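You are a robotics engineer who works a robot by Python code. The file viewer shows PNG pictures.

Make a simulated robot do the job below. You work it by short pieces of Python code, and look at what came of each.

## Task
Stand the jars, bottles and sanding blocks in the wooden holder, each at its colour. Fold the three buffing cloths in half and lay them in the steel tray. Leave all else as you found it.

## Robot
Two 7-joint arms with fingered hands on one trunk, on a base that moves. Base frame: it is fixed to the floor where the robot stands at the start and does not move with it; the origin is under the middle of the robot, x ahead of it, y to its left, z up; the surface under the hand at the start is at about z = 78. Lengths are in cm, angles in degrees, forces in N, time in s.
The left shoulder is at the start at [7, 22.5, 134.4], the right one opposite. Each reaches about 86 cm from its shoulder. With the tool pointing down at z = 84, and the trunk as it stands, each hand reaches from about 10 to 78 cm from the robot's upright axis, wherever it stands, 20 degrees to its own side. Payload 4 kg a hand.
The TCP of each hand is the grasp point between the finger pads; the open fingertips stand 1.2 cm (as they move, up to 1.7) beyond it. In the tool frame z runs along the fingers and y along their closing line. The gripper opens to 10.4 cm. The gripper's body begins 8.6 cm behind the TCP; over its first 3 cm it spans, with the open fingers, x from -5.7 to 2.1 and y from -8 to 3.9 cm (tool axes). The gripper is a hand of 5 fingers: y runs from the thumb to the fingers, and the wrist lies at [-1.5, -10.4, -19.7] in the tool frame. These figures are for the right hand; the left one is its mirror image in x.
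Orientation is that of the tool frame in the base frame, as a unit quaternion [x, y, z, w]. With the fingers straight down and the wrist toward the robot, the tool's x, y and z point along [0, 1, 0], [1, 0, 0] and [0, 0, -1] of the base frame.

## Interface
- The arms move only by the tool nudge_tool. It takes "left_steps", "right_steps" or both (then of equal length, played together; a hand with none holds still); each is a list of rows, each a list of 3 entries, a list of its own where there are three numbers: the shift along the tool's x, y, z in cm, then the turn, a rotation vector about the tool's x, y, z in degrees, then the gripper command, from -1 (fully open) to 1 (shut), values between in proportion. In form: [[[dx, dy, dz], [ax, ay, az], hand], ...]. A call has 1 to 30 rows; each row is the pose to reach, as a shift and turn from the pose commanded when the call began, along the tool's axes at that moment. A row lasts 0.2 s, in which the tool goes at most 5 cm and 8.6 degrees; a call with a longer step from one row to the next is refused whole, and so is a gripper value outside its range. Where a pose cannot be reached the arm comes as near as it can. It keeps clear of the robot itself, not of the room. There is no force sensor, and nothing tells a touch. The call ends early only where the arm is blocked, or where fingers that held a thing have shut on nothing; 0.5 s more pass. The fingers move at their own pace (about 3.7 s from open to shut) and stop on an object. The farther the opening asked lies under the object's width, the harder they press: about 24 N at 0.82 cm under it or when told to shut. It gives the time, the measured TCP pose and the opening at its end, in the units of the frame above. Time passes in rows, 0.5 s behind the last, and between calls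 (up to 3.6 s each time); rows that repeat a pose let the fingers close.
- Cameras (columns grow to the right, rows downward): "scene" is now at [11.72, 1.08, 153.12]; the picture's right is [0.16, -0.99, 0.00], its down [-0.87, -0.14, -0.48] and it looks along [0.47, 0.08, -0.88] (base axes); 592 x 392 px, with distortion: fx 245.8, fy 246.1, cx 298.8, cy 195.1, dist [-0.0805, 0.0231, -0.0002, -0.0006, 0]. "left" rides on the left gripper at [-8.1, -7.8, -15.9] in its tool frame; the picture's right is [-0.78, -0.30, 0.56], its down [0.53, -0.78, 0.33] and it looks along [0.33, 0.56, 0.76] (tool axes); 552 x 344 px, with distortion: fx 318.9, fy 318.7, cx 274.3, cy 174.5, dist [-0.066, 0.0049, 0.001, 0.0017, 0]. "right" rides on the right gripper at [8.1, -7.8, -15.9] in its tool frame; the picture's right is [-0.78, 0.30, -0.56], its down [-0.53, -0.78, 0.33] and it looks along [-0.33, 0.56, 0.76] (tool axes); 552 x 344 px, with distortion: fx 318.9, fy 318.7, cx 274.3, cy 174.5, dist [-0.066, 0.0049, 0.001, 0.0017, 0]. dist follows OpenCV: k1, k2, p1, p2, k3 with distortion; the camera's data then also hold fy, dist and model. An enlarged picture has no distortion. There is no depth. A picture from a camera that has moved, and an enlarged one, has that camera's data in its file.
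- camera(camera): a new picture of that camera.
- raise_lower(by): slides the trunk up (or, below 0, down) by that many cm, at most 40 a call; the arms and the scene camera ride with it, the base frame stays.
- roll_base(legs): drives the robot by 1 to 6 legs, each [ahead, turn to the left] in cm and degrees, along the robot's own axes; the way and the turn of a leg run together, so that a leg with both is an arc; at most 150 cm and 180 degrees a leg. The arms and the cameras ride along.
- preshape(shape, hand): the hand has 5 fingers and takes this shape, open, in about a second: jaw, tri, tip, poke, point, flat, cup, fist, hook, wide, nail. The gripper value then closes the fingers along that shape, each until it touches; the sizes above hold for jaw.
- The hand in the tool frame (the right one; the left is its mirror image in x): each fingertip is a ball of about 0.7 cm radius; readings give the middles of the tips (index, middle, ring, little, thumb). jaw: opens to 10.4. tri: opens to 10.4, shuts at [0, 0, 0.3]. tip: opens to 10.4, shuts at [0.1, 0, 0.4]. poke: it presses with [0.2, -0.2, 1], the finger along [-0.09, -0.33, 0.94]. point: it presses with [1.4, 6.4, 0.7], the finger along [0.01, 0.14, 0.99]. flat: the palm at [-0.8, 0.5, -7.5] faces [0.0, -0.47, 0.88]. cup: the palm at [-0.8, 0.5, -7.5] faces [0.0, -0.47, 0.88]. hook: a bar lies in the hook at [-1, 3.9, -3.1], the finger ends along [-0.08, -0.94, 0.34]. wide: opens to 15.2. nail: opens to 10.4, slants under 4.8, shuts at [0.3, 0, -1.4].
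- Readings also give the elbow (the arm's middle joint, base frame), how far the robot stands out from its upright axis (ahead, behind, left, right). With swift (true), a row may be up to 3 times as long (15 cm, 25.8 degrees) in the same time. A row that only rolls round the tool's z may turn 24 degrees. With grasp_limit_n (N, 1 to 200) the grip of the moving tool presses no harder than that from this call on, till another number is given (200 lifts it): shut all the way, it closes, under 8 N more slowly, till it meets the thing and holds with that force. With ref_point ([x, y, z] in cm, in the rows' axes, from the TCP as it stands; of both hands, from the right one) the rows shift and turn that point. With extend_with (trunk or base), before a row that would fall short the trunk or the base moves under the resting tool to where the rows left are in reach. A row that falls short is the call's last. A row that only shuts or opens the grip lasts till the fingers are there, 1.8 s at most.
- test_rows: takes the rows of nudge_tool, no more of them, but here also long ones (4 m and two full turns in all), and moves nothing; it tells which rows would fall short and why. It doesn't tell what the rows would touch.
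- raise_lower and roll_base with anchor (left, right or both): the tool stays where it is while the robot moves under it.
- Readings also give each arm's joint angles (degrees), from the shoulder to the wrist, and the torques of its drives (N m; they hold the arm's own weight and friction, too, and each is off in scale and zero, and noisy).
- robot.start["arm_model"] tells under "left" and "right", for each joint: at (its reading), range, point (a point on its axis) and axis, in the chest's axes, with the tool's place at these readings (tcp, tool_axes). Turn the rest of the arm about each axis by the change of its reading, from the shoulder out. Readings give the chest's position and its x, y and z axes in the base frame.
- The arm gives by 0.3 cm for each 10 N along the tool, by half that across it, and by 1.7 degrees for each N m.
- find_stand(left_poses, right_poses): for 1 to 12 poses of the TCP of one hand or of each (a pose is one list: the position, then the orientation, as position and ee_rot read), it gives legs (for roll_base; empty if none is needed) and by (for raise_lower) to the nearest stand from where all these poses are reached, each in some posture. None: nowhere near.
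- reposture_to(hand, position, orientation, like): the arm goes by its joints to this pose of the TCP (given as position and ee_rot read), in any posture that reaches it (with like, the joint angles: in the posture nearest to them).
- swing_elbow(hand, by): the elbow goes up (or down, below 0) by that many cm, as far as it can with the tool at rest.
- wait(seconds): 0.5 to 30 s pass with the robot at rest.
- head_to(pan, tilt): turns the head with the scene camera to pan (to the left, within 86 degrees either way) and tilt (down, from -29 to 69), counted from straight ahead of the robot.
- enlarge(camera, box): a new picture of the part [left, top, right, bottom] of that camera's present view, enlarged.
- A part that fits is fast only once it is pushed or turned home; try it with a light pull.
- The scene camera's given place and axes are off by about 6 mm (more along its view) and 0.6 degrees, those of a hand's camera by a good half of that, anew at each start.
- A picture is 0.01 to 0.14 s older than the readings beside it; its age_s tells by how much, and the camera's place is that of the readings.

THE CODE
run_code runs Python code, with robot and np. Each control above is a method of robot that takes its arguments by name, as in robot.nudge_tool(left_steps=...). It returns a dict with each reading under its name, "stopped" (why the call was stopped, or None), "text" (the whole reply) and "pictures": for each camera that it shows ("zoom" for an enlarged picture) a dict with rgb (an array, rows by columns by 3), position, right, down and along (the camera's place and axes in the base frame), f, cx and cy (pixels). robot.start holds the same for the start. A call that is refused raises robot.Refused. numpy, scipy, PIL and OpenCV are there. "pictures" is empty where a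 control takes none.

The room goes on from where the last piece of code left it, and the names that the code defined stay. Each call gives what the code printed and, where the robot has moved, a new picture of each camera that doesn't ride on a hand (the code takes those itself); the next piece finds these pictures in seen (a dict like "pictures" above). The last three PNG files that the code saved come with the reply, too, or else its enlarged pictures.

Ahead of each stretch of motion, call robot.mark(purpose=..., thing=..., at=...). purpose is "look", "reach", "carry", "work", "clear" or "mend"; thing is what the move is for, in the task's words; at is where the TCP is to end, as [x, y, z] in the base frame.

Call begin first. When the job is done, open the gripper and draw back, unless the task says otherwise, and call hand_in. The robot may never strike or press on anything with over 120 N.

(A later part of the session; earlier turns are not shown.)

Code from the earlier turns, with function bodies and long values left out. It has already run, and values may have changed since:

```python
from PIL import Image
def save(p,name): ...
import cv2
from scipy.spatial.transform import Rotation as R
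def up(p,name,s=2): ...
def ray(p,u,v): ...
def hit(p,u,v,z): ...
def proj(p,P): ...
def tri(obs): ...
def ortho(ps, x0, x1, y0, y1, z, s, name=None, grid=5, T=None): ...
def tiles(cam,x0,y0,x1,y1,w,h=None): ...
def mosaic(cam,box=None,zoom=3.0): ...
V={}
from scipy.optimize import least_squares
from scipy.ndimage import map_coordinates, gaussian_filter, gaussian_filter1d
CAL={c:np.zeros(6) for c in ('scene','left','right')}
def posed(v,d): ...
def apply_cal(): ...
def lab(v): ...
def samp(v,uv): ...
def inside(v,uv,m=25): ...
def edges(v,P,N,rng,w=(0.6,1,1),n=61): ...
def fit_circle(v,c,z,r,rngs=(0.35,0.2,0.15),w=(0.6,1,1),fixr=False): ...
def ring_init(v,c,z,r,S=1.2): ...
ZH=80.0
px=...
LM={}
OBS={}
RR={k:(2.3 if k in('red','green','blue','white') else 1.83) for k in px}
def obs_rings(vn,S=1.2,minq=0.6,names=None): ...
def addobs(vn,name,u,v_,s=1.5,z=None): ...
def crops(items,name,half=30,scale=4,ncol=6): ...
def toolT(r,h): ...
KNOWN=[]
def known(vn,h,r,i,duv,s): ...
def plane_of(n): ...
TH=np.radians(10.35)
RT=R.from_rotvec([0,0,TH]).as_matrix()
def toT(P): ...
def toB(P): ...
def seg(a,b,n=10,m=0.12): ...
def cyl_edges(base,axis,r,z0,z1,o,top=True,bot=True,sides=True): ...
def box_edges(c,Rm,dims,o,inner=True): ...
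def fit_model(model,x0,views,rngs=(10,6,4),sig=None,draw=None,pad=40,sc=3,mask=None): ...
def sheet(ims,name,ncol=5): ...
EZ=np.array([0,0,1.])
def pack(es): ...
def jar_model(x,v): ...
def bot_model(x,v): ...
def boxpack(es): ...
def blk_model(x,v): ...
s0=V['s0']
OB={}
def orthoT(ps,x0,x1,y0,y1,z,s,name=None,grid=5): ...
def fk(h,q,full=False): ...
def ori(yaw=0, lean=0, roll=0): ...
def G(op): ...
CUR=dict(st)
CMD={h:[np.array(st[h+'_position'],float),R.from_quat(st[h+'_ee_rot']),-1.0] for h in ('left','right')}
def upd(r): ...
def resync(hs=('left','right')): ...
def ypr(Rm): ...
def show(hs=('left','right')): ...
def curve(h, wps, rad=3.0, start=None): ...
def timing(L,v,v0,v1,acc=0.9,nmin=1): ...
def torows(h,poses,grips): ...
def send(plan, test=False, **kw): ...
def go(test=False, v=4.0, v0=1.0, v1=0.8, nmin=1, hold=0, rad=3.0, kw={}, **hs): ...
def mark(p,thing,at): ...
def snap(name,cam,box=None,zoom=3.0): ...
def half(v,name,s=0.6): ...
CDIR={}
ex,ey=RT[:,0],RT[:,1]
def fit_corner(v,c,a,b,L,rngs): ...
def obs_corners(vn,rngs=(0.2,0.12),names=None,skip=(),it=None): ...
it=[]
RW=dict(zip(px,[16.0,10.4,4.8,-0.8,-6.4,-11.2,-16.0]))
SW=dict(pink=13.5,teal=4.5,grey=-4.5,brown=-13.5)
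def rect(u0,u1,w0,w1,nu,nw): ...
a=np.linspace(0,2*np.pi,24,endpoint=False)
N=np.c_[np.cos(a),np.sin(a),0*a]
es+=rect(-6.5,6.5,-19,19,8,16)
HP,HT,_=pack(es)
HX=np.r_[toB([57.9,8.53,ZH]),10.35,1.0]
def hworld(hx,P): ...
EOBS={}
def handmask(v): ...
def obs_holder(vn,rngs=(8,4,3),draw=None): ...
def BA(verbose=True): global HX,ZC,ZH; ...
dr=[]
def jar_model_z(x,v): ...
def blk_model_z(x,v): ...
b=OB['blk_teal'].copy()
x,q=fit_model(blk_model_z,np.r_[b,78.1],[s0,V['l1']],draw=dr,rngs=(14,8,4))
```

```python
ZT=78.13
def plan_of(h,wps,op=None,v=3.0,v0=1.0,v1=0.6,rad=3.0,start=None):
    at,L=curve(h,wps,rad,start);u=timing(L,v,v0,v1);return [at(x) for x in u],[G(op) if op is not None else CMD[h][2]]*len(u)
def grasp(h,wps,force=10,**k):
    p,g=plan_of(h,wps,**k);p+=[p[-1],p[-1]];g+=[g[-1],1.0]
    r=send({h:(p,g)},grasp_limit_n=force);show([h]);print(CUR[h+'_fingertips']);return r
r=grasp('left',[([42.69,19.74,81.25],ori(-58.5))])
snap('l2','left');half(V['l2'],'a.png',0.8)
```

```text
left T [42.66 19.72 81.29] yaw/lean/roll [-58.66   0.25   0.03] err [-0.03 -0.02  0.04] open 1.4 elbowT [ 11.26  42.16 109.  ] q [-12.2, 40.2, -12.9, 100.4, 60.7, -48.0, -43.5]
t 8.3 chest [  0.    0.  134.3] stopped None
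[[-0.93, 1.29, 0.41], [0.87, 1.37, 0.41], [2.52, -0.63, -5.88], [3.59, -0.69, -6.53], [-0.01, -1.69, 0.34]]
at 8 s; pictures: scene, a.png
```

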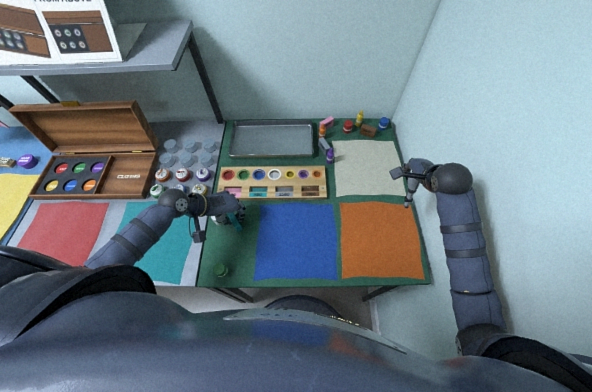

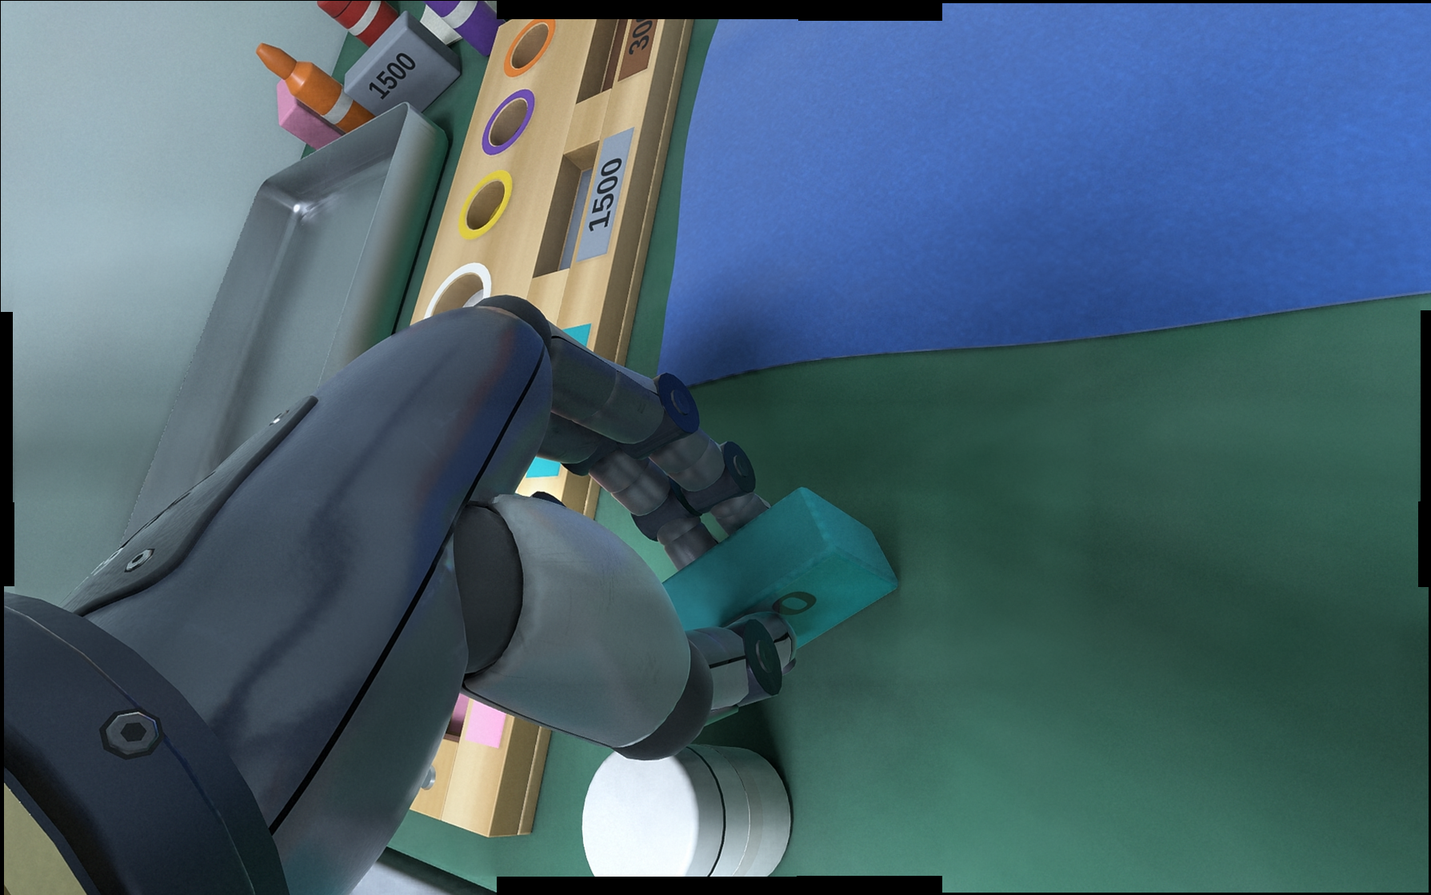

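```python
BD=np.array([5.9,1.92,3.9])
def blk6(x,v):
    Rm=(R.from_rotvec([0,0,TH])*R.from_euler('ZYX',x[3:6],degrees=True)).as_matrix()
    return boxpack(box_edges(toB(x[:3]),Rm,BD,v['position']))
def colmask(col,tol=22):
    # keep edge points that have the thing's colour on one side
    def m(v,P,uv):
        a=np.linspace(0,2*np.pi,8,endpoint=False);s=samp(v,uv[:,None]+7*np.c_[np.cos(a),np.sin(a)][None])
        ab=s[...,1:]-128;hue=np.degrees(np.arctan2(ab[...,1],ab[...,0]));ch=np.linalg.norm(ab,axis=-1)
        return (((np.abs((hue-col[0]+180)%360-180)<tol)&(ch>col[1])).sum(1)>=2)
    return m
obs_holder('l2');BA(['l2'])
dr=[];x,q=fit_model(blk6,[42.69,19.74,80.1,31.5,0,0],[V['l2']],rngs=(14,8,4),draw=dr,sig=[.3,.3,.1,3,3,3],mask=colmask((205,12),30));print(x,q)
snap('s2','scene',[185,150,340,260],5.9)
x,q=fit_model(blk6,x,[V['l2'],V['s2']],rngs=(6,4),draw=dr,sig=[.3,.3,.3,3,3,3],mask=colmask((205,12),30));print(x,q)
sheet(dr,'a.png',3);half(V['s2'],'b.png',1)
```

```text
l2 holder pts 141 rms 0.32 shift px 0.7
holder T [57.79  8.53 79.96] yaw 10.42 scale 0.9998 +- [0.08 0.05 0.11 0.12] ZC 78.21
scene [ 0.21 -0.7  -0.45  0.2  -0.28 -0.21] +- [0.14 0.15 0.12 0.23 0.2  0.14]
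left [-0.24  0.07  0.36 -0.4   0.2  -0.34] +- [0.09 0.08 0.1  0.07 0.08 0.12]
right [-0.22  0.13  0.05 -0.03 -0.06  0.46] +- [0.24 0.23 0.19 0.12 0.12 0.2 ]
l2 edge 141 rms 0.31 [ 0.    0.01  0.03 -0.    0.   -0.02]
[42.68 19.81 80.01 33.27  0.67  0.73] 0.8688524590163934
[42.62 19.86 80.15 33.36  1.69  0.46] 0.8031496062992126
at 8 s; pictures: a.png, b.png
```

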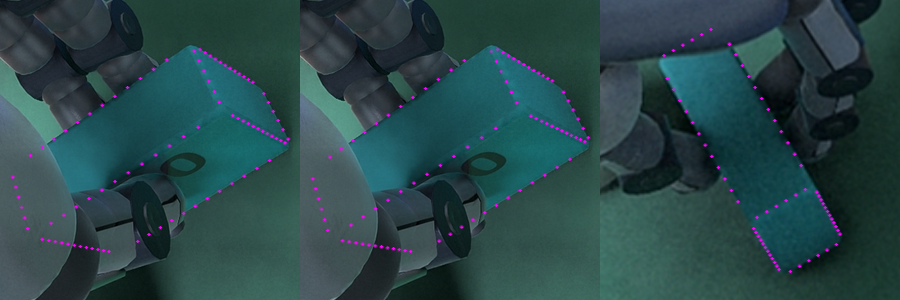

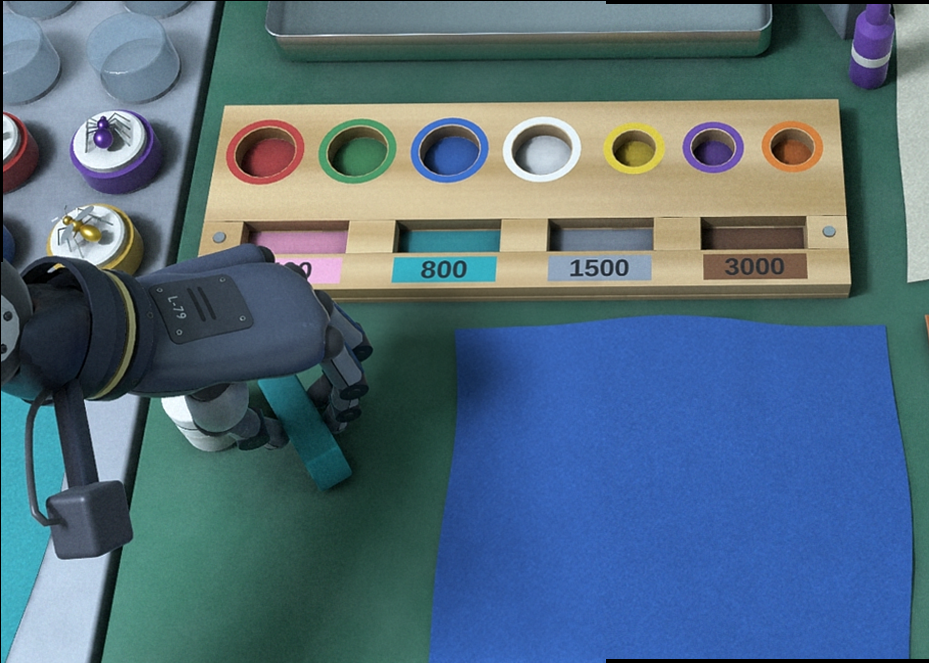

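```python
def tool(h): return np.array(CUR[h+'_position'],float),R.from_quat(CUR[h+'_ee_rot'])
def tool_precise(v):
    # the tool pose from the picture's told camera axes is finer than the rounded quaternion
    h=v['cam'];rd=v['read'];return np.array(rd[h+'_position'],float),R.from_quat(rd[h+'_ee_rot'])
def Robj(a): return R.from_rotvec([0,0,TH])*R.from_euler('ZYX',a,degrees=True)
HELD={}
def set_held(h,cT,Ro):
    p,Rm=tool(h);HELD[h]=(Rm.inv().apply(toB(cT)-p),Rm.inv()*Ro);print('in hand',HELD[h][0])
def tool_for(h,cT,Ro):
    o,Rr=HELD[h];Rm=Ro*Rr.inv();return toT(toB(cT)-Rm.apply(o)),Rm
def held_now(h):
    p,Rm=tool(h);o,Rr=HELD[h];return toT(p+Rm.apply(o)),Rm*Rr
def eul(Ro): return (R.from_rotvec([0,0,-TH])*Ro).as_euler('ZYX',degrees=True)
def slot(k): return toT(hworld(HX,[-3.0,SW[k],0]))
def hole(k): return toT(hworld(HX,[3.0,RW[k],0]))
set_held('left',[42.65,19.84,80.1],Robj([33.3,0,0]))
tgt=slot('teal');p,Rm=tool_for('left',tgt+[0,0,2.0+0.7],Robj([90+HX[3]-10.35,0,0]));print(tgt,p,ypr(Rm))
mark('carry','teal sanding block',p-[0,0,1.9])
c=toT(CMD['left'][0])
w=[(c+[0.3,-0.2,5.5],None),(p+[0,0,3.0],Rm),(p,Rm)]
r=go(left=w,v=3.2,v0=0.7,v1=0.6);show(['left'])
snap('l3','left');snap('s3','scene',[205,140,320,215],5.9)
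obs_holder('l3');obs_holder('s3');BA(['l3','s3'])
c,Ro=held_now('left');x0=np.r_[c,eul(Ro)];print('expected',x0)
dr=[];x,q=fit_model(blk6,x0,[V['l3'],V['s3']],rngs=(10,6,4),draw=dr,sig=[.3,.3,.3,3,3,3],mask=colmask((205,12),30));print(x,q,'slot',slot('teal'))
sheet(dr,'a.png',2);half(V['l3'],'b.png',0.8);half(V['s3'],'c.png',1.3)
```

```text
in hand [ 0.06 -0.11  1.19]
[54.79 13.03 79.96] [54.89 12.97 83.85] [-1.89  0.25  0.03]
left T [54.84 12.93 83.82] yaw/lean/roll [-2.16  0.08 -0.09] err [-0.06 -0.04 -0.03] open 1.4 elbowT [ 15.98  27.37 102.4 ] q [3.3, 13.5, -13.2, 95.7, -1.1, -61.5, 25.6]
t 12.4 chest [ -0.    -0.02 134.39] stopped None
l3 holder pts 177 rms 0.49 shift px 1.5
s3 holder pts 159 rms 0.23 shift px 0.4
holder T [57.75  8.54 80.  ] yaw 10.41 scale 0.9997 +- [0.06 0.04 0.1  0.12] ZC 78.24
scene [ 0.14 -0.73 -0.44  0.24 -0.38 -0.24] +- [0.12 0.14 0.11 0.21 0.18 0.13]
left [-0.3   0.03  0.41 -0.37  0.17 -0.4 ] +- [0.08 0.07 0.1  0.06 0.06 0.1 ]
right [-0.25  0.12  0.03 -0.02 -0.07  0.43] +- [0.24 0.23 0.19 0.12 0.12 0.2 ]
l3 edge 177 rms 0.51 [-0.05 -0.01  0.07  0.01 -0.01  0.01]
s3 edge 159 rms 0.24 [ 0.    0.    0.01  0.   -0.01  0.01]
expected [54.73 12.99 82.63 89.8   0.11  0.18]
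[54.63 12.91 82.71 89.31  0.4   0.34] 0.8382352941176471 slot [54.74 13.04 80.  ]
at 12 s; pictures: scene, a.png, b.png, c.png
```

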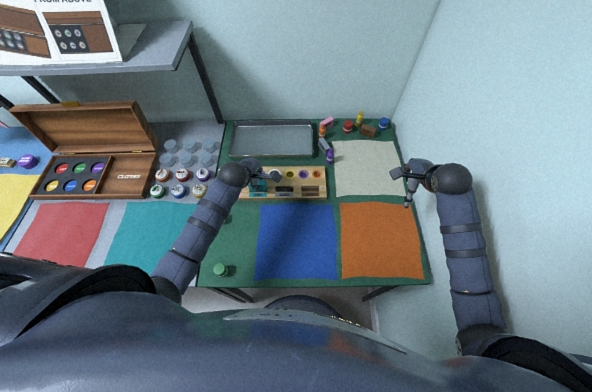

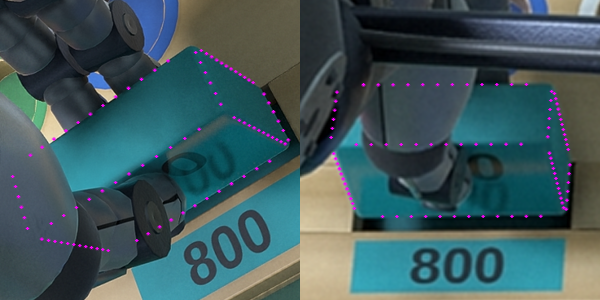

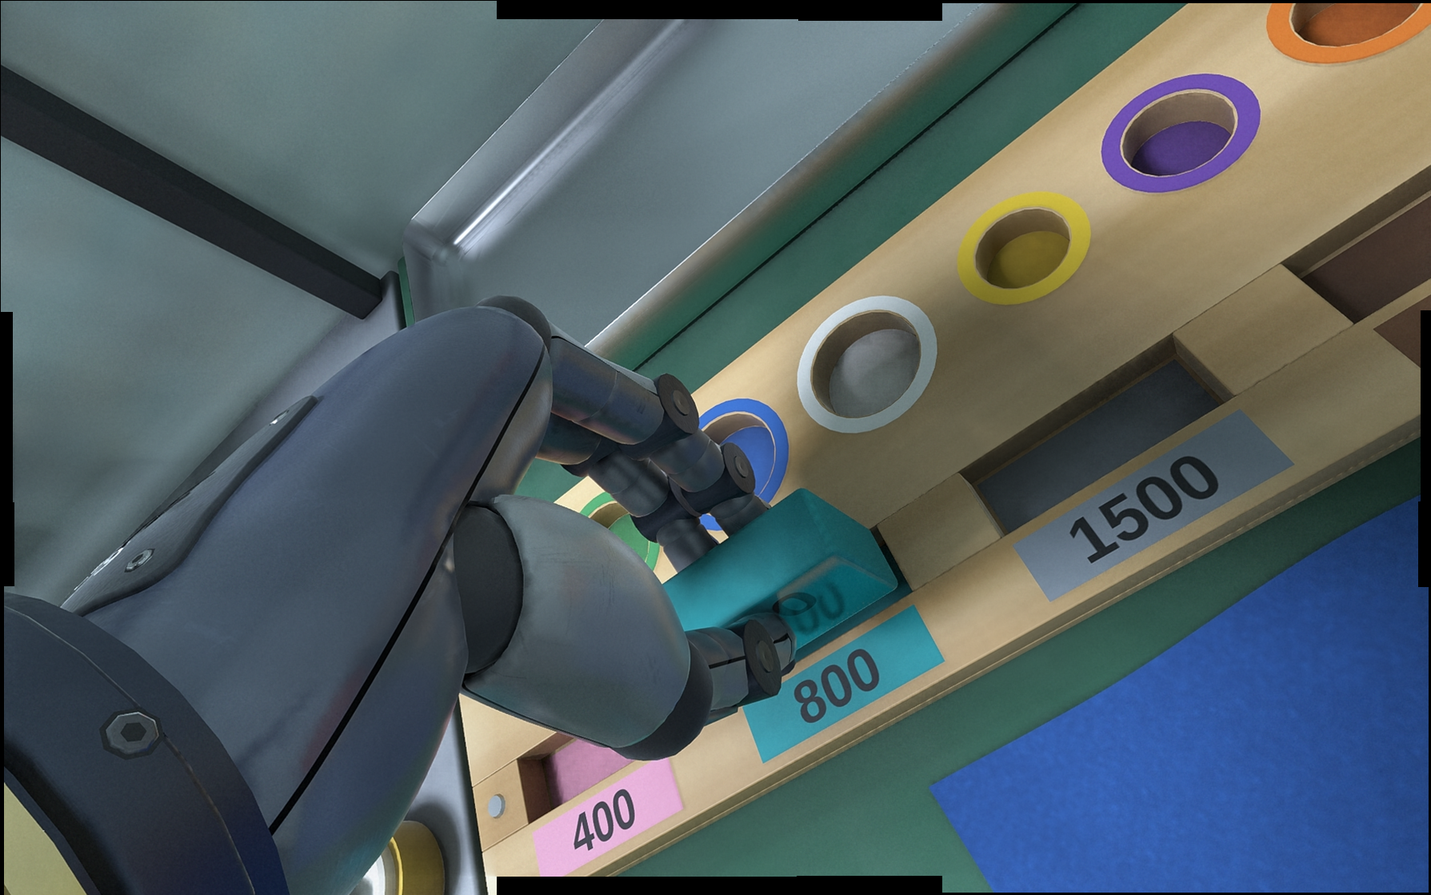

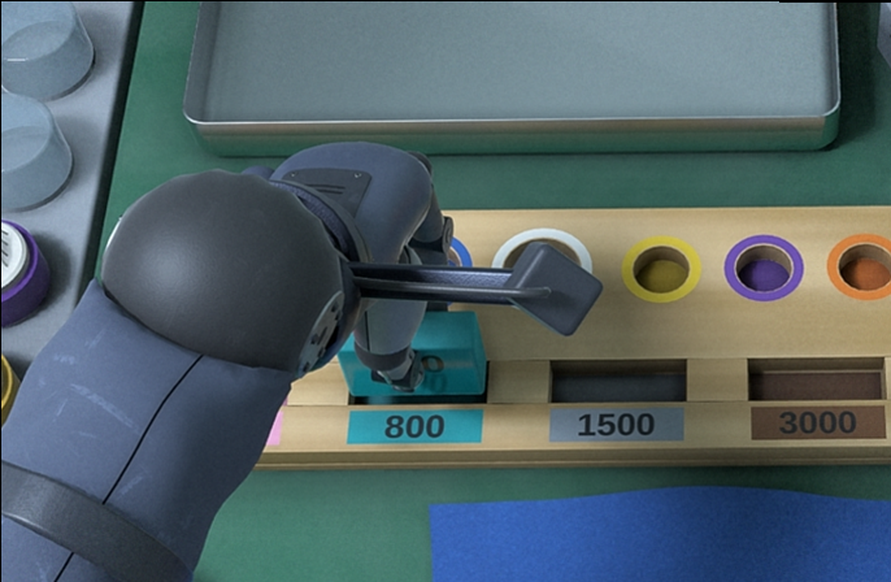

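```python
def insert(h,cur_c,cur_R,tgt_c,tgt_R,steps=(0.45,0.35,0.3,0.35,0.45)):
    # move so that the held thing goes from its measured pose to the target; sideways part first
    p0,R0_,g=CMD[h];dR=tgt_R*cur_R.inv();cb=toB(cur_c);tb=toB(tgt_c);p1=tb+dR.apply(p0-cb);R1=dR*R0_
    dz=p0[2]-p1[2];n=max(4,int(np.ceil(dz/0.35)));zs=p0[2]-dz*np.r_[0.1,np.linspace(0.1,1,n)[1:]]
    poses=[(np.r_[p1[:2],z],R1) for z in zs]
    r=send({h:(poses,[g]*len(poses))});show([h]);return r
r=insert('left',x[:3],Robj([x[3],0,0]),slot('teal')+[0,0,0.82],Robj([90.06,0,0]))
snap('l4','left',[200,120,480,330]);snap('s4','scene',[205,140,320,215],5.9)
obs_holder('l4');obs_holder('s4')
dr=[];x,q=fit_model(blk6,np.r_[slot('teal')+[0,0,.82],90,0,0],[V['l4'],V['s4']],rngs=(10,6,4),draw=dr,sig=[.3,.3,.3,3,3,3],mask=lambda v,P,uv:colmask((205,12),30)(v,P,uv)&(P[:,2]>ZH+.1));print(x,q,'slot',slot('teal'))
sheet(dr,'a.png',2);half(V['l4'],'b.png',1);print(CUR['left_fingertips'])
```

```text
left T [55.03 13.12 81.95] yaw/lean/roll [-1.11  0.15 -0.17] err [ 0.02  0.02 -0.  ] open 1.4 elbowT [ 15.89  26.88 102.3 ] q [3.3, 12.7, -13.1, 92.1, -2.4, -58.4, 26.5]
t 13.9 chest [  0.02  -0.   134.39] stopped None
l4 holder pts 59 rms 0.23 shift px 1.2
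s4 holder pts 154 rms 0.21 shift px 0.1
[54.63 13.03 81.08 91.45 -1.57  2.41] 0.7471264367816092 slot [54.74 13.04 80.  ]
[[-0.93, 1.29, 0.41], [0.88, 1.16, 0.4], [2.47, -0.46, -6.52], [3.74, -0.67, -7.11], [-0.01, -1.69, 0.34]]
at 14 s; pictures: scene, a.png, b.png
```

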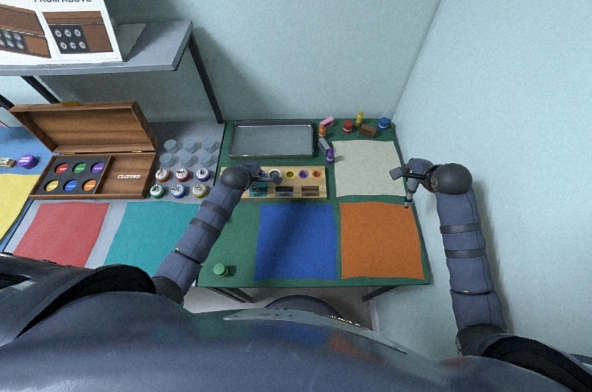

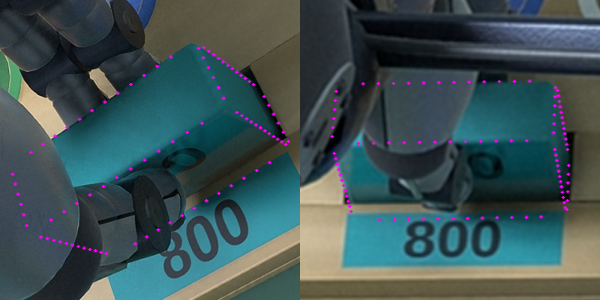

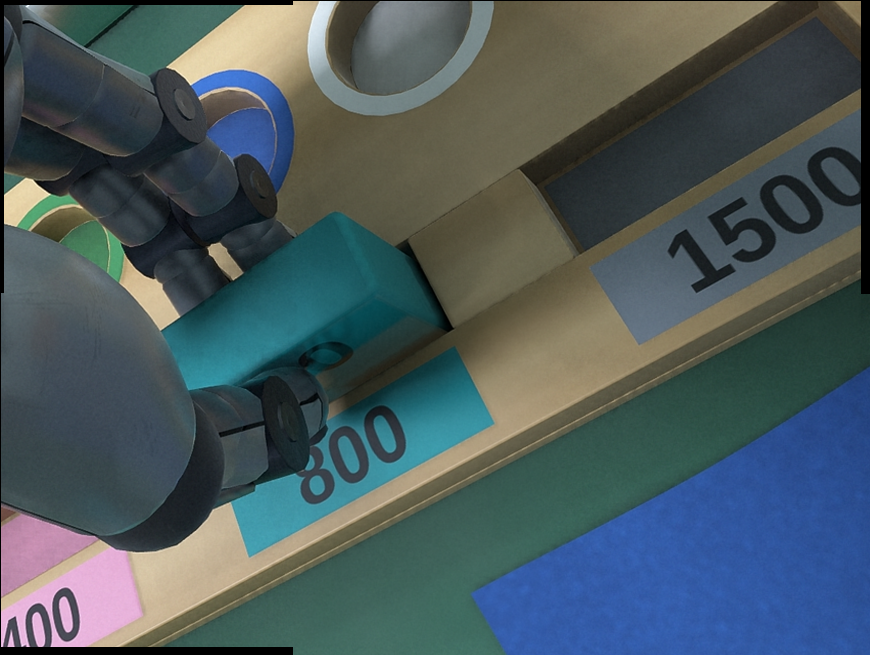

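```python
def release(h,op,thing,up_=4.0,n=2):
    c=toT(CMD[h][0]);mark('clear',thing,c+[0,0,up_]);p=[(CMD[h][0],CMD[h][1])]*1
    r=send({h:(p,[G(op)])});return r
release('left',3.2,'teal sanding block')
print(CUR['left_opening'],CUR['clock'])
c=toT(CMD['left'][0]);tg=np.array([43.71,25.45,81.5])
mark('reach','white jar',tg)
p,g=plan_of('left',[(c+[0,0,5],None),(tg+[0,0,6.0],ori(-12)),(tg,ori(-12))],op=5.4,v=3.2,v0=0.8,v1=0.6)
g[0]=g[1]=G(3.2)
p+=[p[-1],p[-1]];g+=[g[-1],1.0]
r=send({'left':(p,g)},grasp_limit_n=10);show(['left']);print(CUR['left_fingertips'])
snap('l5','left');snap('s5','scene',[185,140,320,250],5.9);half(V['l5'],'a.png',0.7);half(V['s5'],'b.png',1.2)
obs_holder('l5');obs_holder('s5');BA(['l5','s5'])
```

```text
2.97 15.4
left T [43.68 25.48 81.51] yaw/lean/roll [-11.81  -0.24  -0.08] err [-0.03  0.03  0.01] open 2.59 elbowT [  4.99  39.04 107.4 ] q [-22.6, 30.8, -1.8, 107.5, 20.3, -45.6, 12.5]
t 20.2 chest [  0.02  -0.   134.39] stopped None
[[-0.8, 2.13, 0.38], [0.89, 2.15, 0.39], [2.52, -0.74, -6.01], [3.64, -0.79, -6.67], [-0.03, -2.1, 0.33]]
l5 holder pts 107 rms 0.35 shift px 0.5
s5 holder pts 272 rms 0.19 shift px 0.1
holder T [57.74  8.54 80.  ] yaw 10.39 scale 0.9996 +- [0.06 0.04 0.1  0.1 ] ZC 78.25
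scene [ 0.06 -0.78 -0.43  0.33 -0.49 -0.27] +- [0.1  0.11 0.1  0.18 0.14 0.12]
left [-0.32  0.03  0.42 -0.36  0.16 -0.39] +- [0.07 0.06 0.08 0.06 0.05 0.1 ]
right [-0.27  0.09  0.01 -0.02 -0.08  0.44] +- [0.24 0.22 0.19 0.12 0.12 0.19]
l5 edge 107 rms 0.34 [ 0.01 -0.01 -0.01 -0.01 -0.01 -0.01]
s5 edge 272 rms 0.19 [-0.   -0.   -0.    0.01  0.   -0.02]
at 20 s; pictures: scene, a.png, b.png
```

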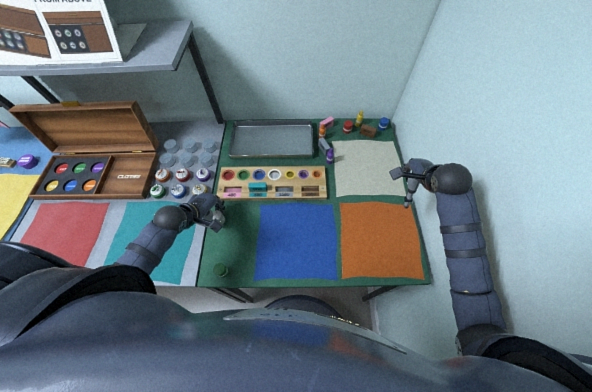

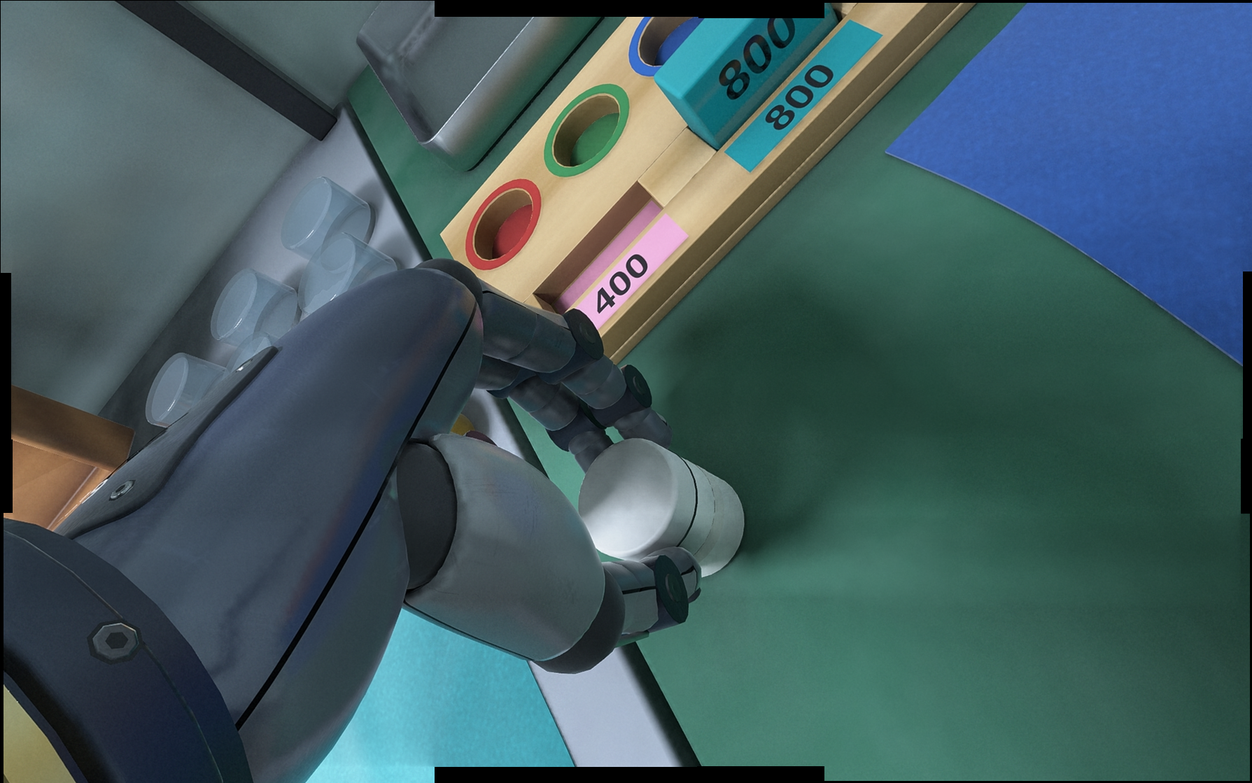

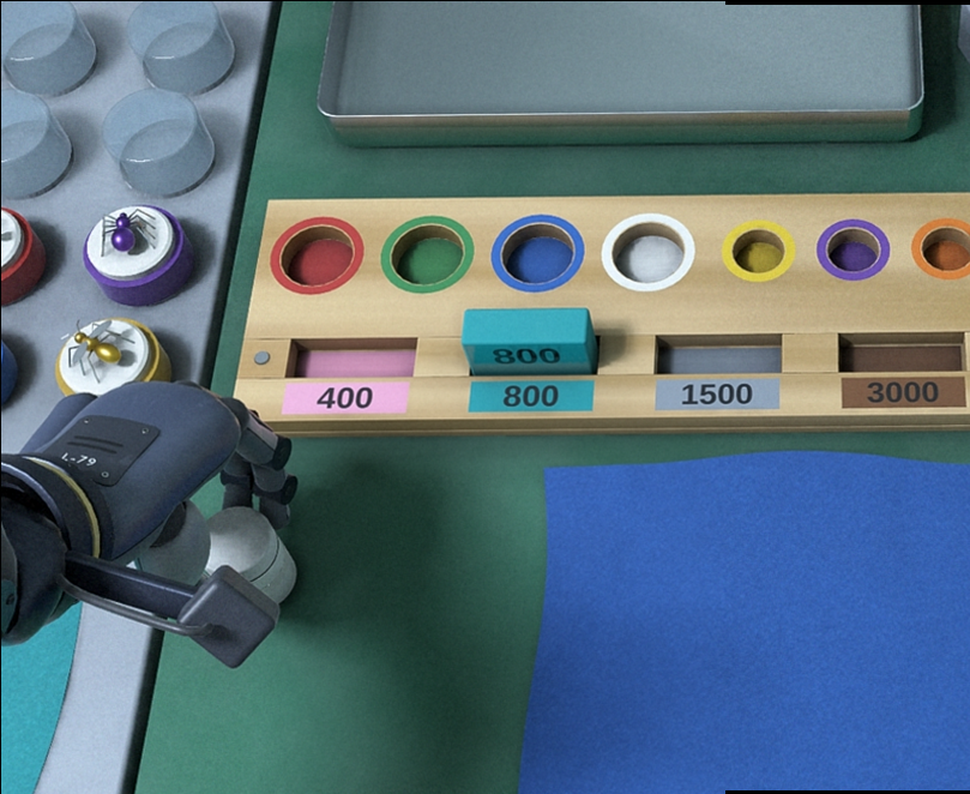

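```python
def axis_of(x): return toB(np.array([np.tan(np.radians(x[3])),np.tan(np.radians(x[4])),1.]))
def Rax(x):
    a=axis_of(x);a/=np.linalg.norm(a);c=np.cross(EZ,a);return R.from_rotvec(c/max(np.linalg.norm(c),1e-9)*np.arccos(a[2]))
def jar5(x,v): return pack(cyl_edges(toB(x[:3]),axis_of(x),1.7,0.1,4.2,v['position'],top=1))
def notgreen_white(v,P,uv):
    a=np.linspace(0,2*np.pi,8,endpoint=False);s=samp(v,uv[:,None]+7*np.c_[np.cos(a),np.sin(a)][None])
    return (((s[...,0]>85)&(np.linalg.norm(s[...,1:]-128,axis=-1)<11)).sum(1)>=2)
dr=[];x,q=fit_model(jar5,[43.71,25.45,78.2,0,0],[V['l5'],V['s5']],rngs=(12,7,4),draw=dr,sig=[.3,.3,.1,3,3]);print(x,q)
xb,q=fit_model(blk6,np.r_[slot('teal')+[0,0,.8],90,0,0],[V['l5'],V['s5']],rngs=(8,5,4),draw=dr,sig=[.3,.3,.3,3,3,3],mask=lambda v,P,uv:(P[:,2]>ZH+.1));print(xb,q,slot('teal'))
sheet(dr,'a.png',4)
```

```text
[43.79 25.36 78.3   1.04 -0.31] 0.8762886597938144
[54.93 13.13 80.71 89.44  0.46 -2.89] 0.8653846153846154 [54.74 13.03 80.  ]
at 20 s; pictures: a.png
```

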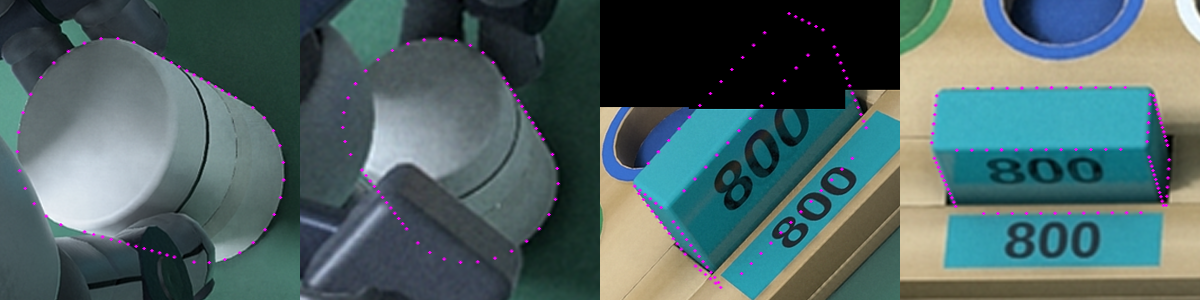

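```python
def cyl_target(h,baseT,yaw):
    # tool pose that puts the held cylinder upright with its base at baseT, closing line at this yaw
    o,Rr=HELD[h];p,Rm=tool(h);Ro=Rm*Rr;a=Ro.apply(EZ);c=np.cross(a,EZ);Rm2=R.from_rotvec(c/max(np.linalg.norm(c),1e-9)*np.arccos(min(1,a[2])))*Rm
    Rm2=R.from_rotvec([0,0,np.radians(yaw-ypr(Rm2)[0])])*Rm2
    return toT(toB(baseT)-Rm2.apply(o)),Rm2
def held_cyl(h):
    c,Ro=held_now(h);a=toT(Ro.apply(EZ));return np.r_[c,np.degrees(np.arctan2(a[0],a[2])),np.degrees(np.arctan2(a[1],a[2]))]
set_held('left',x[:3],Rax(x*[1,1,1,.5,.5]))
p,Rm=cyl_target('left',hole('white')+[0,0,0.7],-15);print(p,ypr(Rm))
mark('carry','white jar',p-[0,0,1.9]);c=toT(CMD['left'][0])
r=go(left=[(c+[0.3,-0.3,7.0],None),(p+[0,0,4.5],Rm,2.0),(p,Rm)],v=3.5,v0=0.7,v1=0.6);show(['left'])
snap('l6','left');snap('s6','scene',[205,140,320,215],5.9)
obs_holder('l6');obs_holder('s6');BA(['l6','s6'])
x0=held_cyl('left');print('expected',x0)
dr=[];x,q=fit_model(jar5,x0,[V['l6'],V['s6']],rngs=(8,5,4),draw=dr,sig=[.3,.3,.05,2,2]);print(x,q,'hole',hole('white'))
sheet(dr,'a.png',2);half(V['l6'],'b.png',0.7)
```

```text
in hand [-0.08  0.15  3.21]
[60.61  7.87 83.91] [-15.     0.3   -0.13]
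left T [60.64  7.86 83.91] yaw/lean/roll [-15.29   0.25  -0.23] err [ 0.03 -0.01 -0.  ] open 2.59 elbowT [ 23.03  25.88 104.  ] q [16.6, 13.5, -19.9, 81.3, 9.4, -56.4, 14.6]
t 23.7 chest [  0.03  -0.01 134.39] stopped None
l6 holder pts 134 rms 0.43 shift px 1.8
s6 holder pts 183 rms 0.20 shift px 0.1
holder T [57.75  8.54 79.99] yaw 10.41 scale 0.9997 +- [0.06 0.04 0.1  0.1 ] ZC 78.24
scene [ 0.04 -0.79 -0.44  0.34 -0.53 -0.27] +- [0.09 0.11 0.09 0.17 0.13 0.12]
left [-0.33  0.01  0.41 -0.35  0.17 -0.39] +- [0.06 0.05 0.08 0.06 0.05 0.09]
right [-0.26  0.08  0.01 -0.01 -0.07  0.45] +- [0.23 0.22 0.19 0.12 0.12 0.19]
l6 edge 134 rms 0.38 [-0.02 -0.02 -0.    0.02  0.02 -0.01]
s6 edge 183 rms 0.20 [ 0.   -0.   -0.   -0.   -0.01  0.  ]
expected [60.77  7.73 80.7   0.07  0.09]
[60.71  7.75 80.69  0.79 -0.33] 0.81 hole [60.75  7.74 79.99]
at 24 s; pictures: scene, a.png, b.png
```

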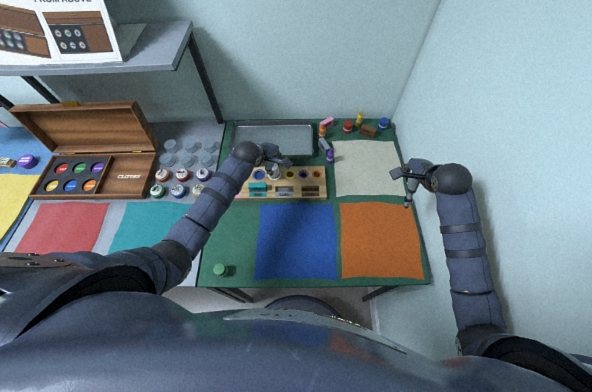

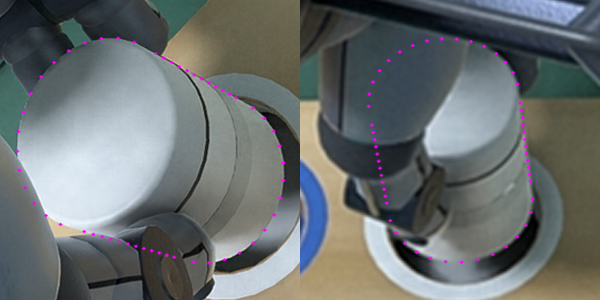

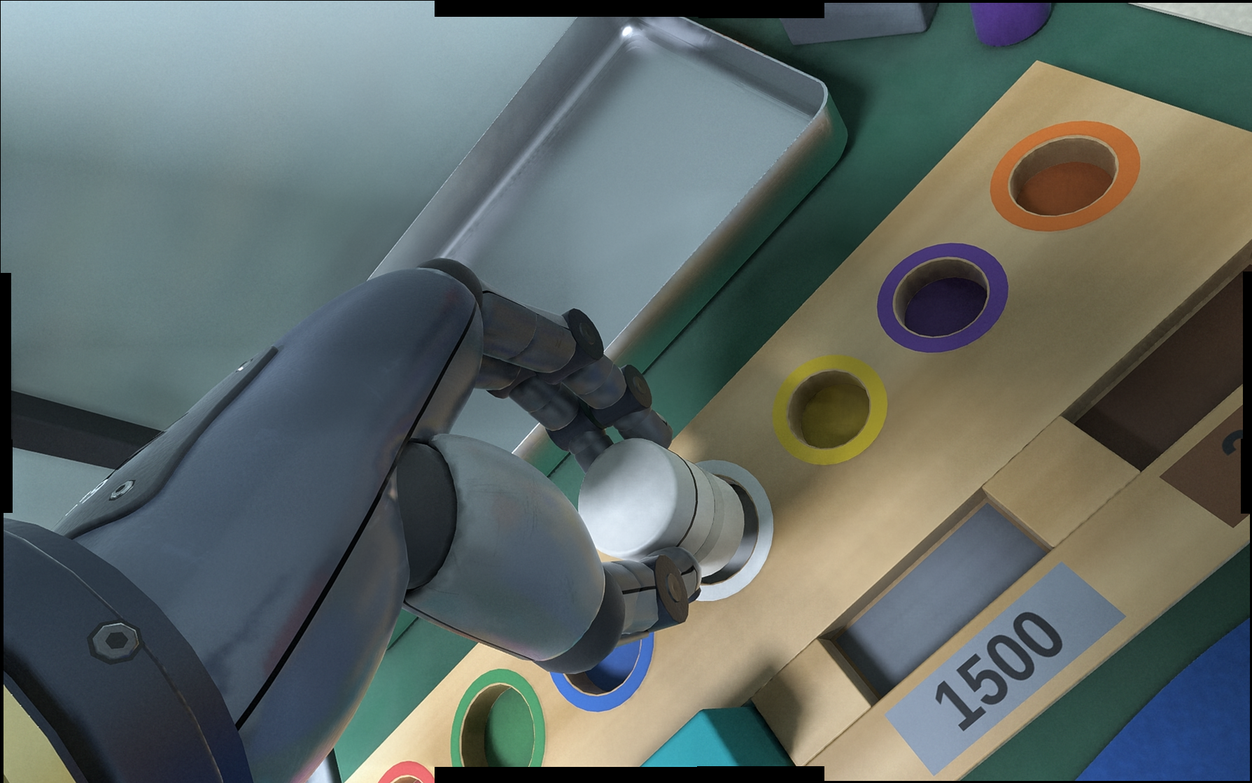

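```python
r=insert('left',x[:3],R.identity(),hole('white')+[0,0,-1.1],R.identity())
snap('l7','left',[200,120,480,330]);snap('s7','scene',[205,140,320,215],5.9)
above=lambda v,P,uv:(P[:,2]>ZH+.1)
dr=[];x,q=fit_model(jar5,np.r_[hole('white')+[0,0,-1.1],0,0],[V['l7'],V['s7']],rngs=(8,5,4),draw=dr,sig=[.3,.3,.3,2,2],mask=above);print(x,q,'hole',hole('white'))
c=toT(np.r_[OB['jar_green'][:2],78.28]);xg,q=fit_model(jar5,np.r_[c,0,0],[s0],rngs=(8,5,3),draw=dr,sig=[.5,.5,.005,.02,.02]);print('green',xg,q)
sheet(dr,'a.png',3);half(V['l7'],'b.png',0.8)
go(test=True,left=[(np.r_[xg[:2],90],ori(-12)),(np.r_[xg[:2],81.5],ori(-12))])
```

```text
left T [60.67  7.91 82.14] yaw/lean/roll [-15.13   0.17  -0.16] err [0.02 0.04 0.02] open 2.59 elbowT [ 22.97  25.59 104.  ] q [16.5, 13.0, -20.2, 77.9, 9.0, -53.2, 14.4]
t 25.2 chest [  0.02  -0.   134.39] stopped None
[60.86  7.8  78.84  0.28 -0.23] 0.7619047619047619 hole [60.75  7.74 79.99]
green [26.93 22.13 78.28  0.   -0.  ] 0.7627118644067796
17 rows: ['every row is in reach']
at 25 s; pictures: scene, a.png, b.png
```

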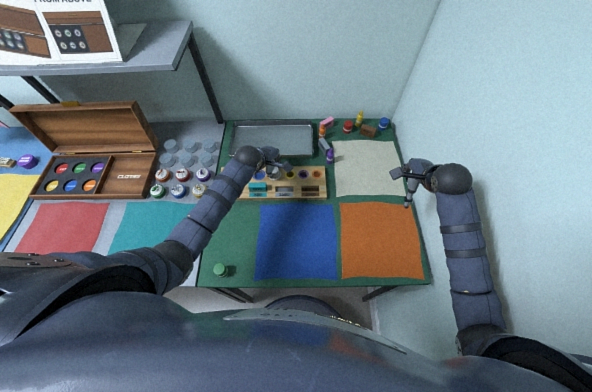

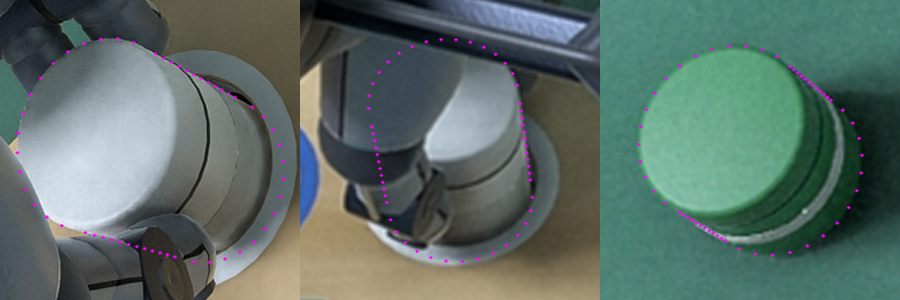

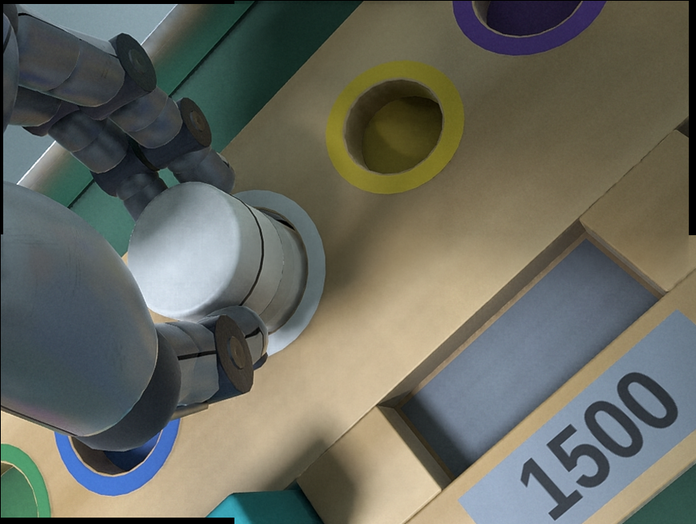

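```python
def next_grasp(h,op_rel,thing_rel,thing,wps_fn,op,force=10,v=4.0,close=True):
    c=toT(CMD[h][0]);release(h,op_rel,thing_rel);wps=wps_fn(c);mark('reach',thing,wps[-1][0])
    p,g=plan_of(h,wps,op=op,v=v,v0=0.8,v1=0.6);g[0]=g[1]=G(op_rel)
    if close: p+=[p[-1],p[-1]];g+=[g[-1],1.0]
    r=send({h:(p,g)},grasp_limit_n=force);show([h]);print(CUR[h+'_fingertips']);return r
tg=np.r_[xg[:2],81.5]
next_grasp('left',4.5,'white jar','green jar',lambda c:[(c+[0,0,5.5],None),(tg+[0,0,6.0],ori(-15)),(tg,ori(-15))],5.4)
snap('l8','left');snap('s8','scene',[185,140,320,290],5.9);half(V['l8'],'a.png',0.7);half(V['s8'],'b.png',1.0)
obs_holder('l8');obs_holder('s8')
dr=[];x,q=fit_model(jar5,np.r_[xg[:3],0,0],[V['l8']],rngs=(12,7,4),draw=dr,sig=[.3,.3,.02,2,2]);print(x,q);sheet(dr,'c.png',1)
```

```text
left T [26.95 22.12 81.47] yaw/lean/roll [-15.13   0.17  -0.16] err [ 0.02 -0.01 -0.03] open 2.54 elbowT [ -7.88  39.25 114.3 ] q [-51.2, 26.6, -3.3, 122.7, 0.4, -32.9, 22.7]
t 32.3 chest [  0.01  -0.   134.36] stopped None
[[-0.85, 1.91, 0.36], [0.78, 1.84, 0.52], [2.55, -0.69, -5.93], [3.56, -0.77, -6.67], [0.02, -2.24, 0.37]]
l8 holder pts 92 rms 0.36 shift px 2.3
s8 holder pts 268 rms 0.18 shift px 0.2
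[26.86 22.09 78.27  0.69  0.19] 0.7647058823529411
at 32 s; pictures: scene, a.png, b.png, c.png
```

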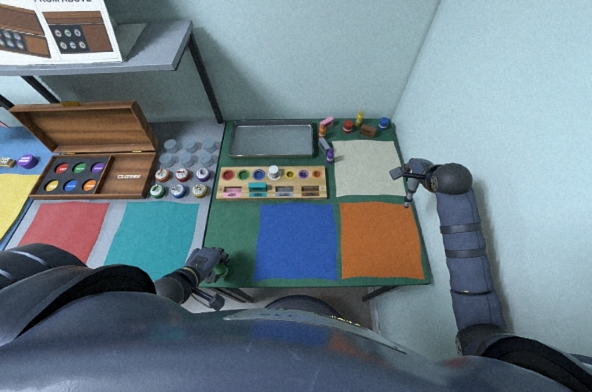

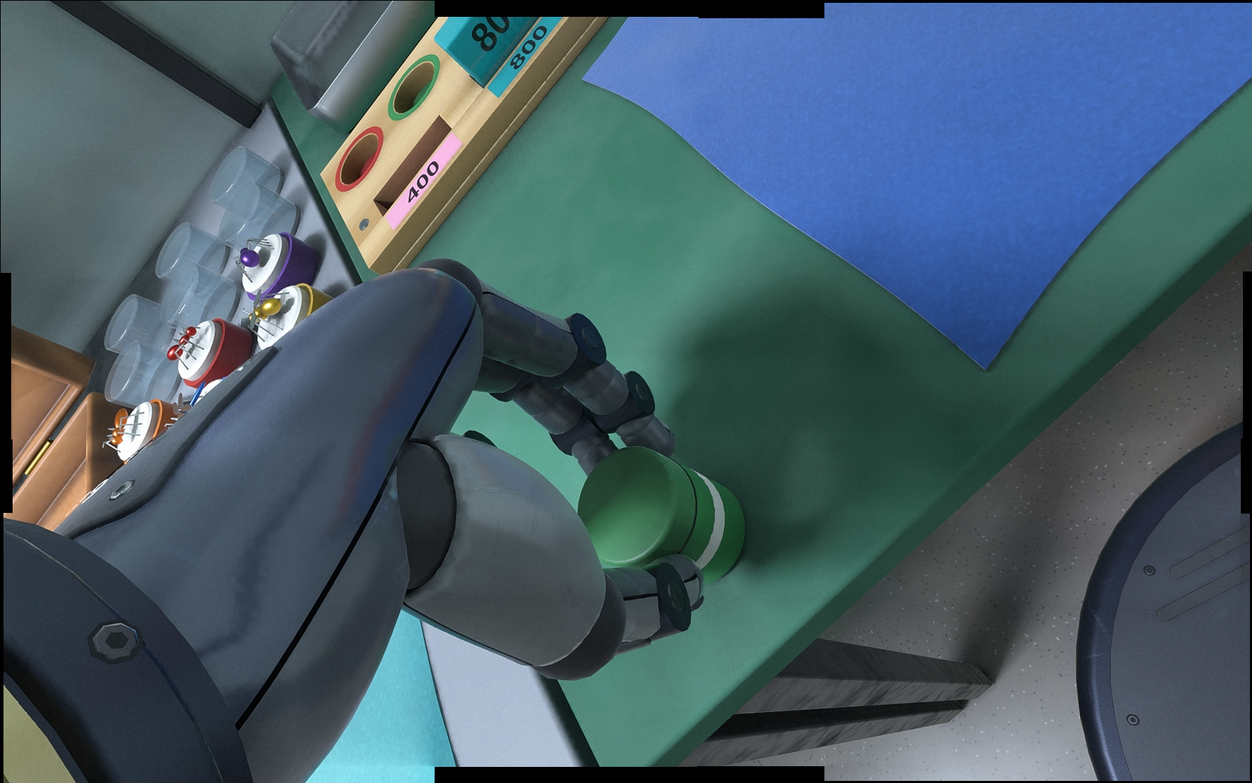

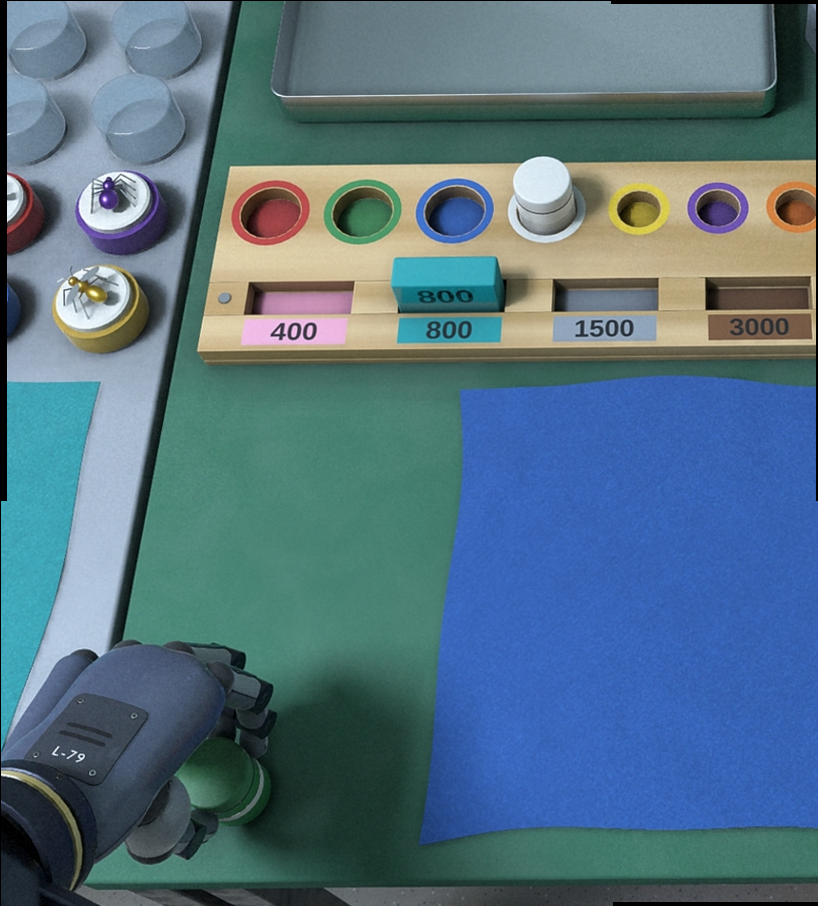

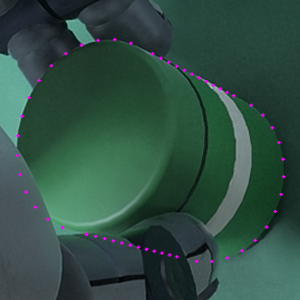

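```python
NV=[8]
def hover_check(h,model,x0,sig,box=None,mask=None,rngs=(8,5,4),ba=True):
    NV[0]+=1;a=h[0]+str(NV[0]);b='s%d'%NV[0]
    snap(a,h)
    if box is None:
        p=robot.camera(camera='scene')['pictures']['scene'];u,v_=proj(p,toB(x0[:3]));box=[u-75,v_-42,u+75,v_+42]
    snap(b,'scene',box,5.9);obs_holder(a);obs_holder(b)
    if ba: BA([a,b] if ba==2 else False)
    dr=[];x,q=fit_model(model,x0,[V[a],V[b]],rngs=rngs,draw=dr,sig=sig,mask=mask);print('expected',np.array(x0),'\nmeasured',x,'q %.2f'%q)
    sheet(dr,'a.png',2);half(V[a],'b.png',0.6);return x
set_held('left',x[:3],Rax(x*[1,1,1,.5,.5]))
p,Rm=cyl_target('left',hole('green')+[0,0,0.7],-10);print(p,ypr(Rm))
mark('carry','green jar',p-[0,0,1.9]);c=toT(CMD['left'][0])
r=go(left=[(c+[1,0,6.5],None,5),(p+[0,0,4.0],Rm,2.5),(p,Rm)],v=4.2,v0=0.7,v1=0.6);show(['left'])
x=hover_check('left',jar5,held_cyl('left'),[.3,.3,.05,2,2],ba=2);print(hole('green'))
```

```text
in hand [-0.04 -0.09  3.2 ]
[60.81 18.97 83.89] [-10.     0.48   0.03]
left T [60.87 18.97 83.88] yaw/lean/roll [-9.94  0.41  0.08] err [ 0.06  0.   -0.01] open 2.54 elbowT [ 21.54  32.76 105.4 ] q [12.2, 25.3, -15.4, 83.9, 18.5, -53.4, 14.5]
t 36.0 chest [  0.03   0.   134.36] stopped None
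l9 holder pts 101 rms 0.45 shift px 1.3
s9 holder pts 232 rms 0.20 shift px 0.2
holder T [57.75  8.54 79.99] yaw 10.40 scale 0.9999 +- [0.05 0.04 0.1  0.08] ZC 78.23
scene [ 0.01 -0.81 -0.43  0.37 -0.56 -0.3 ] +- [0.08 0.09 0.08 0.15 0.12 0.11]
left [-0.32 -0.01  0.42 -0.35  0.17 -0.39] +- [0.05 0.05 0.06 0.06 0.05 0.09]
right [-0.27  0.08  0.   -0.01 -0.08  0.45] +- [0.23 0.22 0.19 0.12 0.11 0.19]
l9 edge 101 rms 0.41 [-0.02 -0.02  0.01  0.01  0.02 -0.01]
s9 edge 232 rms 0.20 [-0.   -0.    0.01  0.   -0.   -0.01]
expected [60.79 18.95 80.68  0.06 -0.07] 
measured [60.76 18.97 80.67  0.69  0.06] q 0.77
[60.74 18.95 79.99]
at 36 s; pictures: scene, a.png, b.png
```

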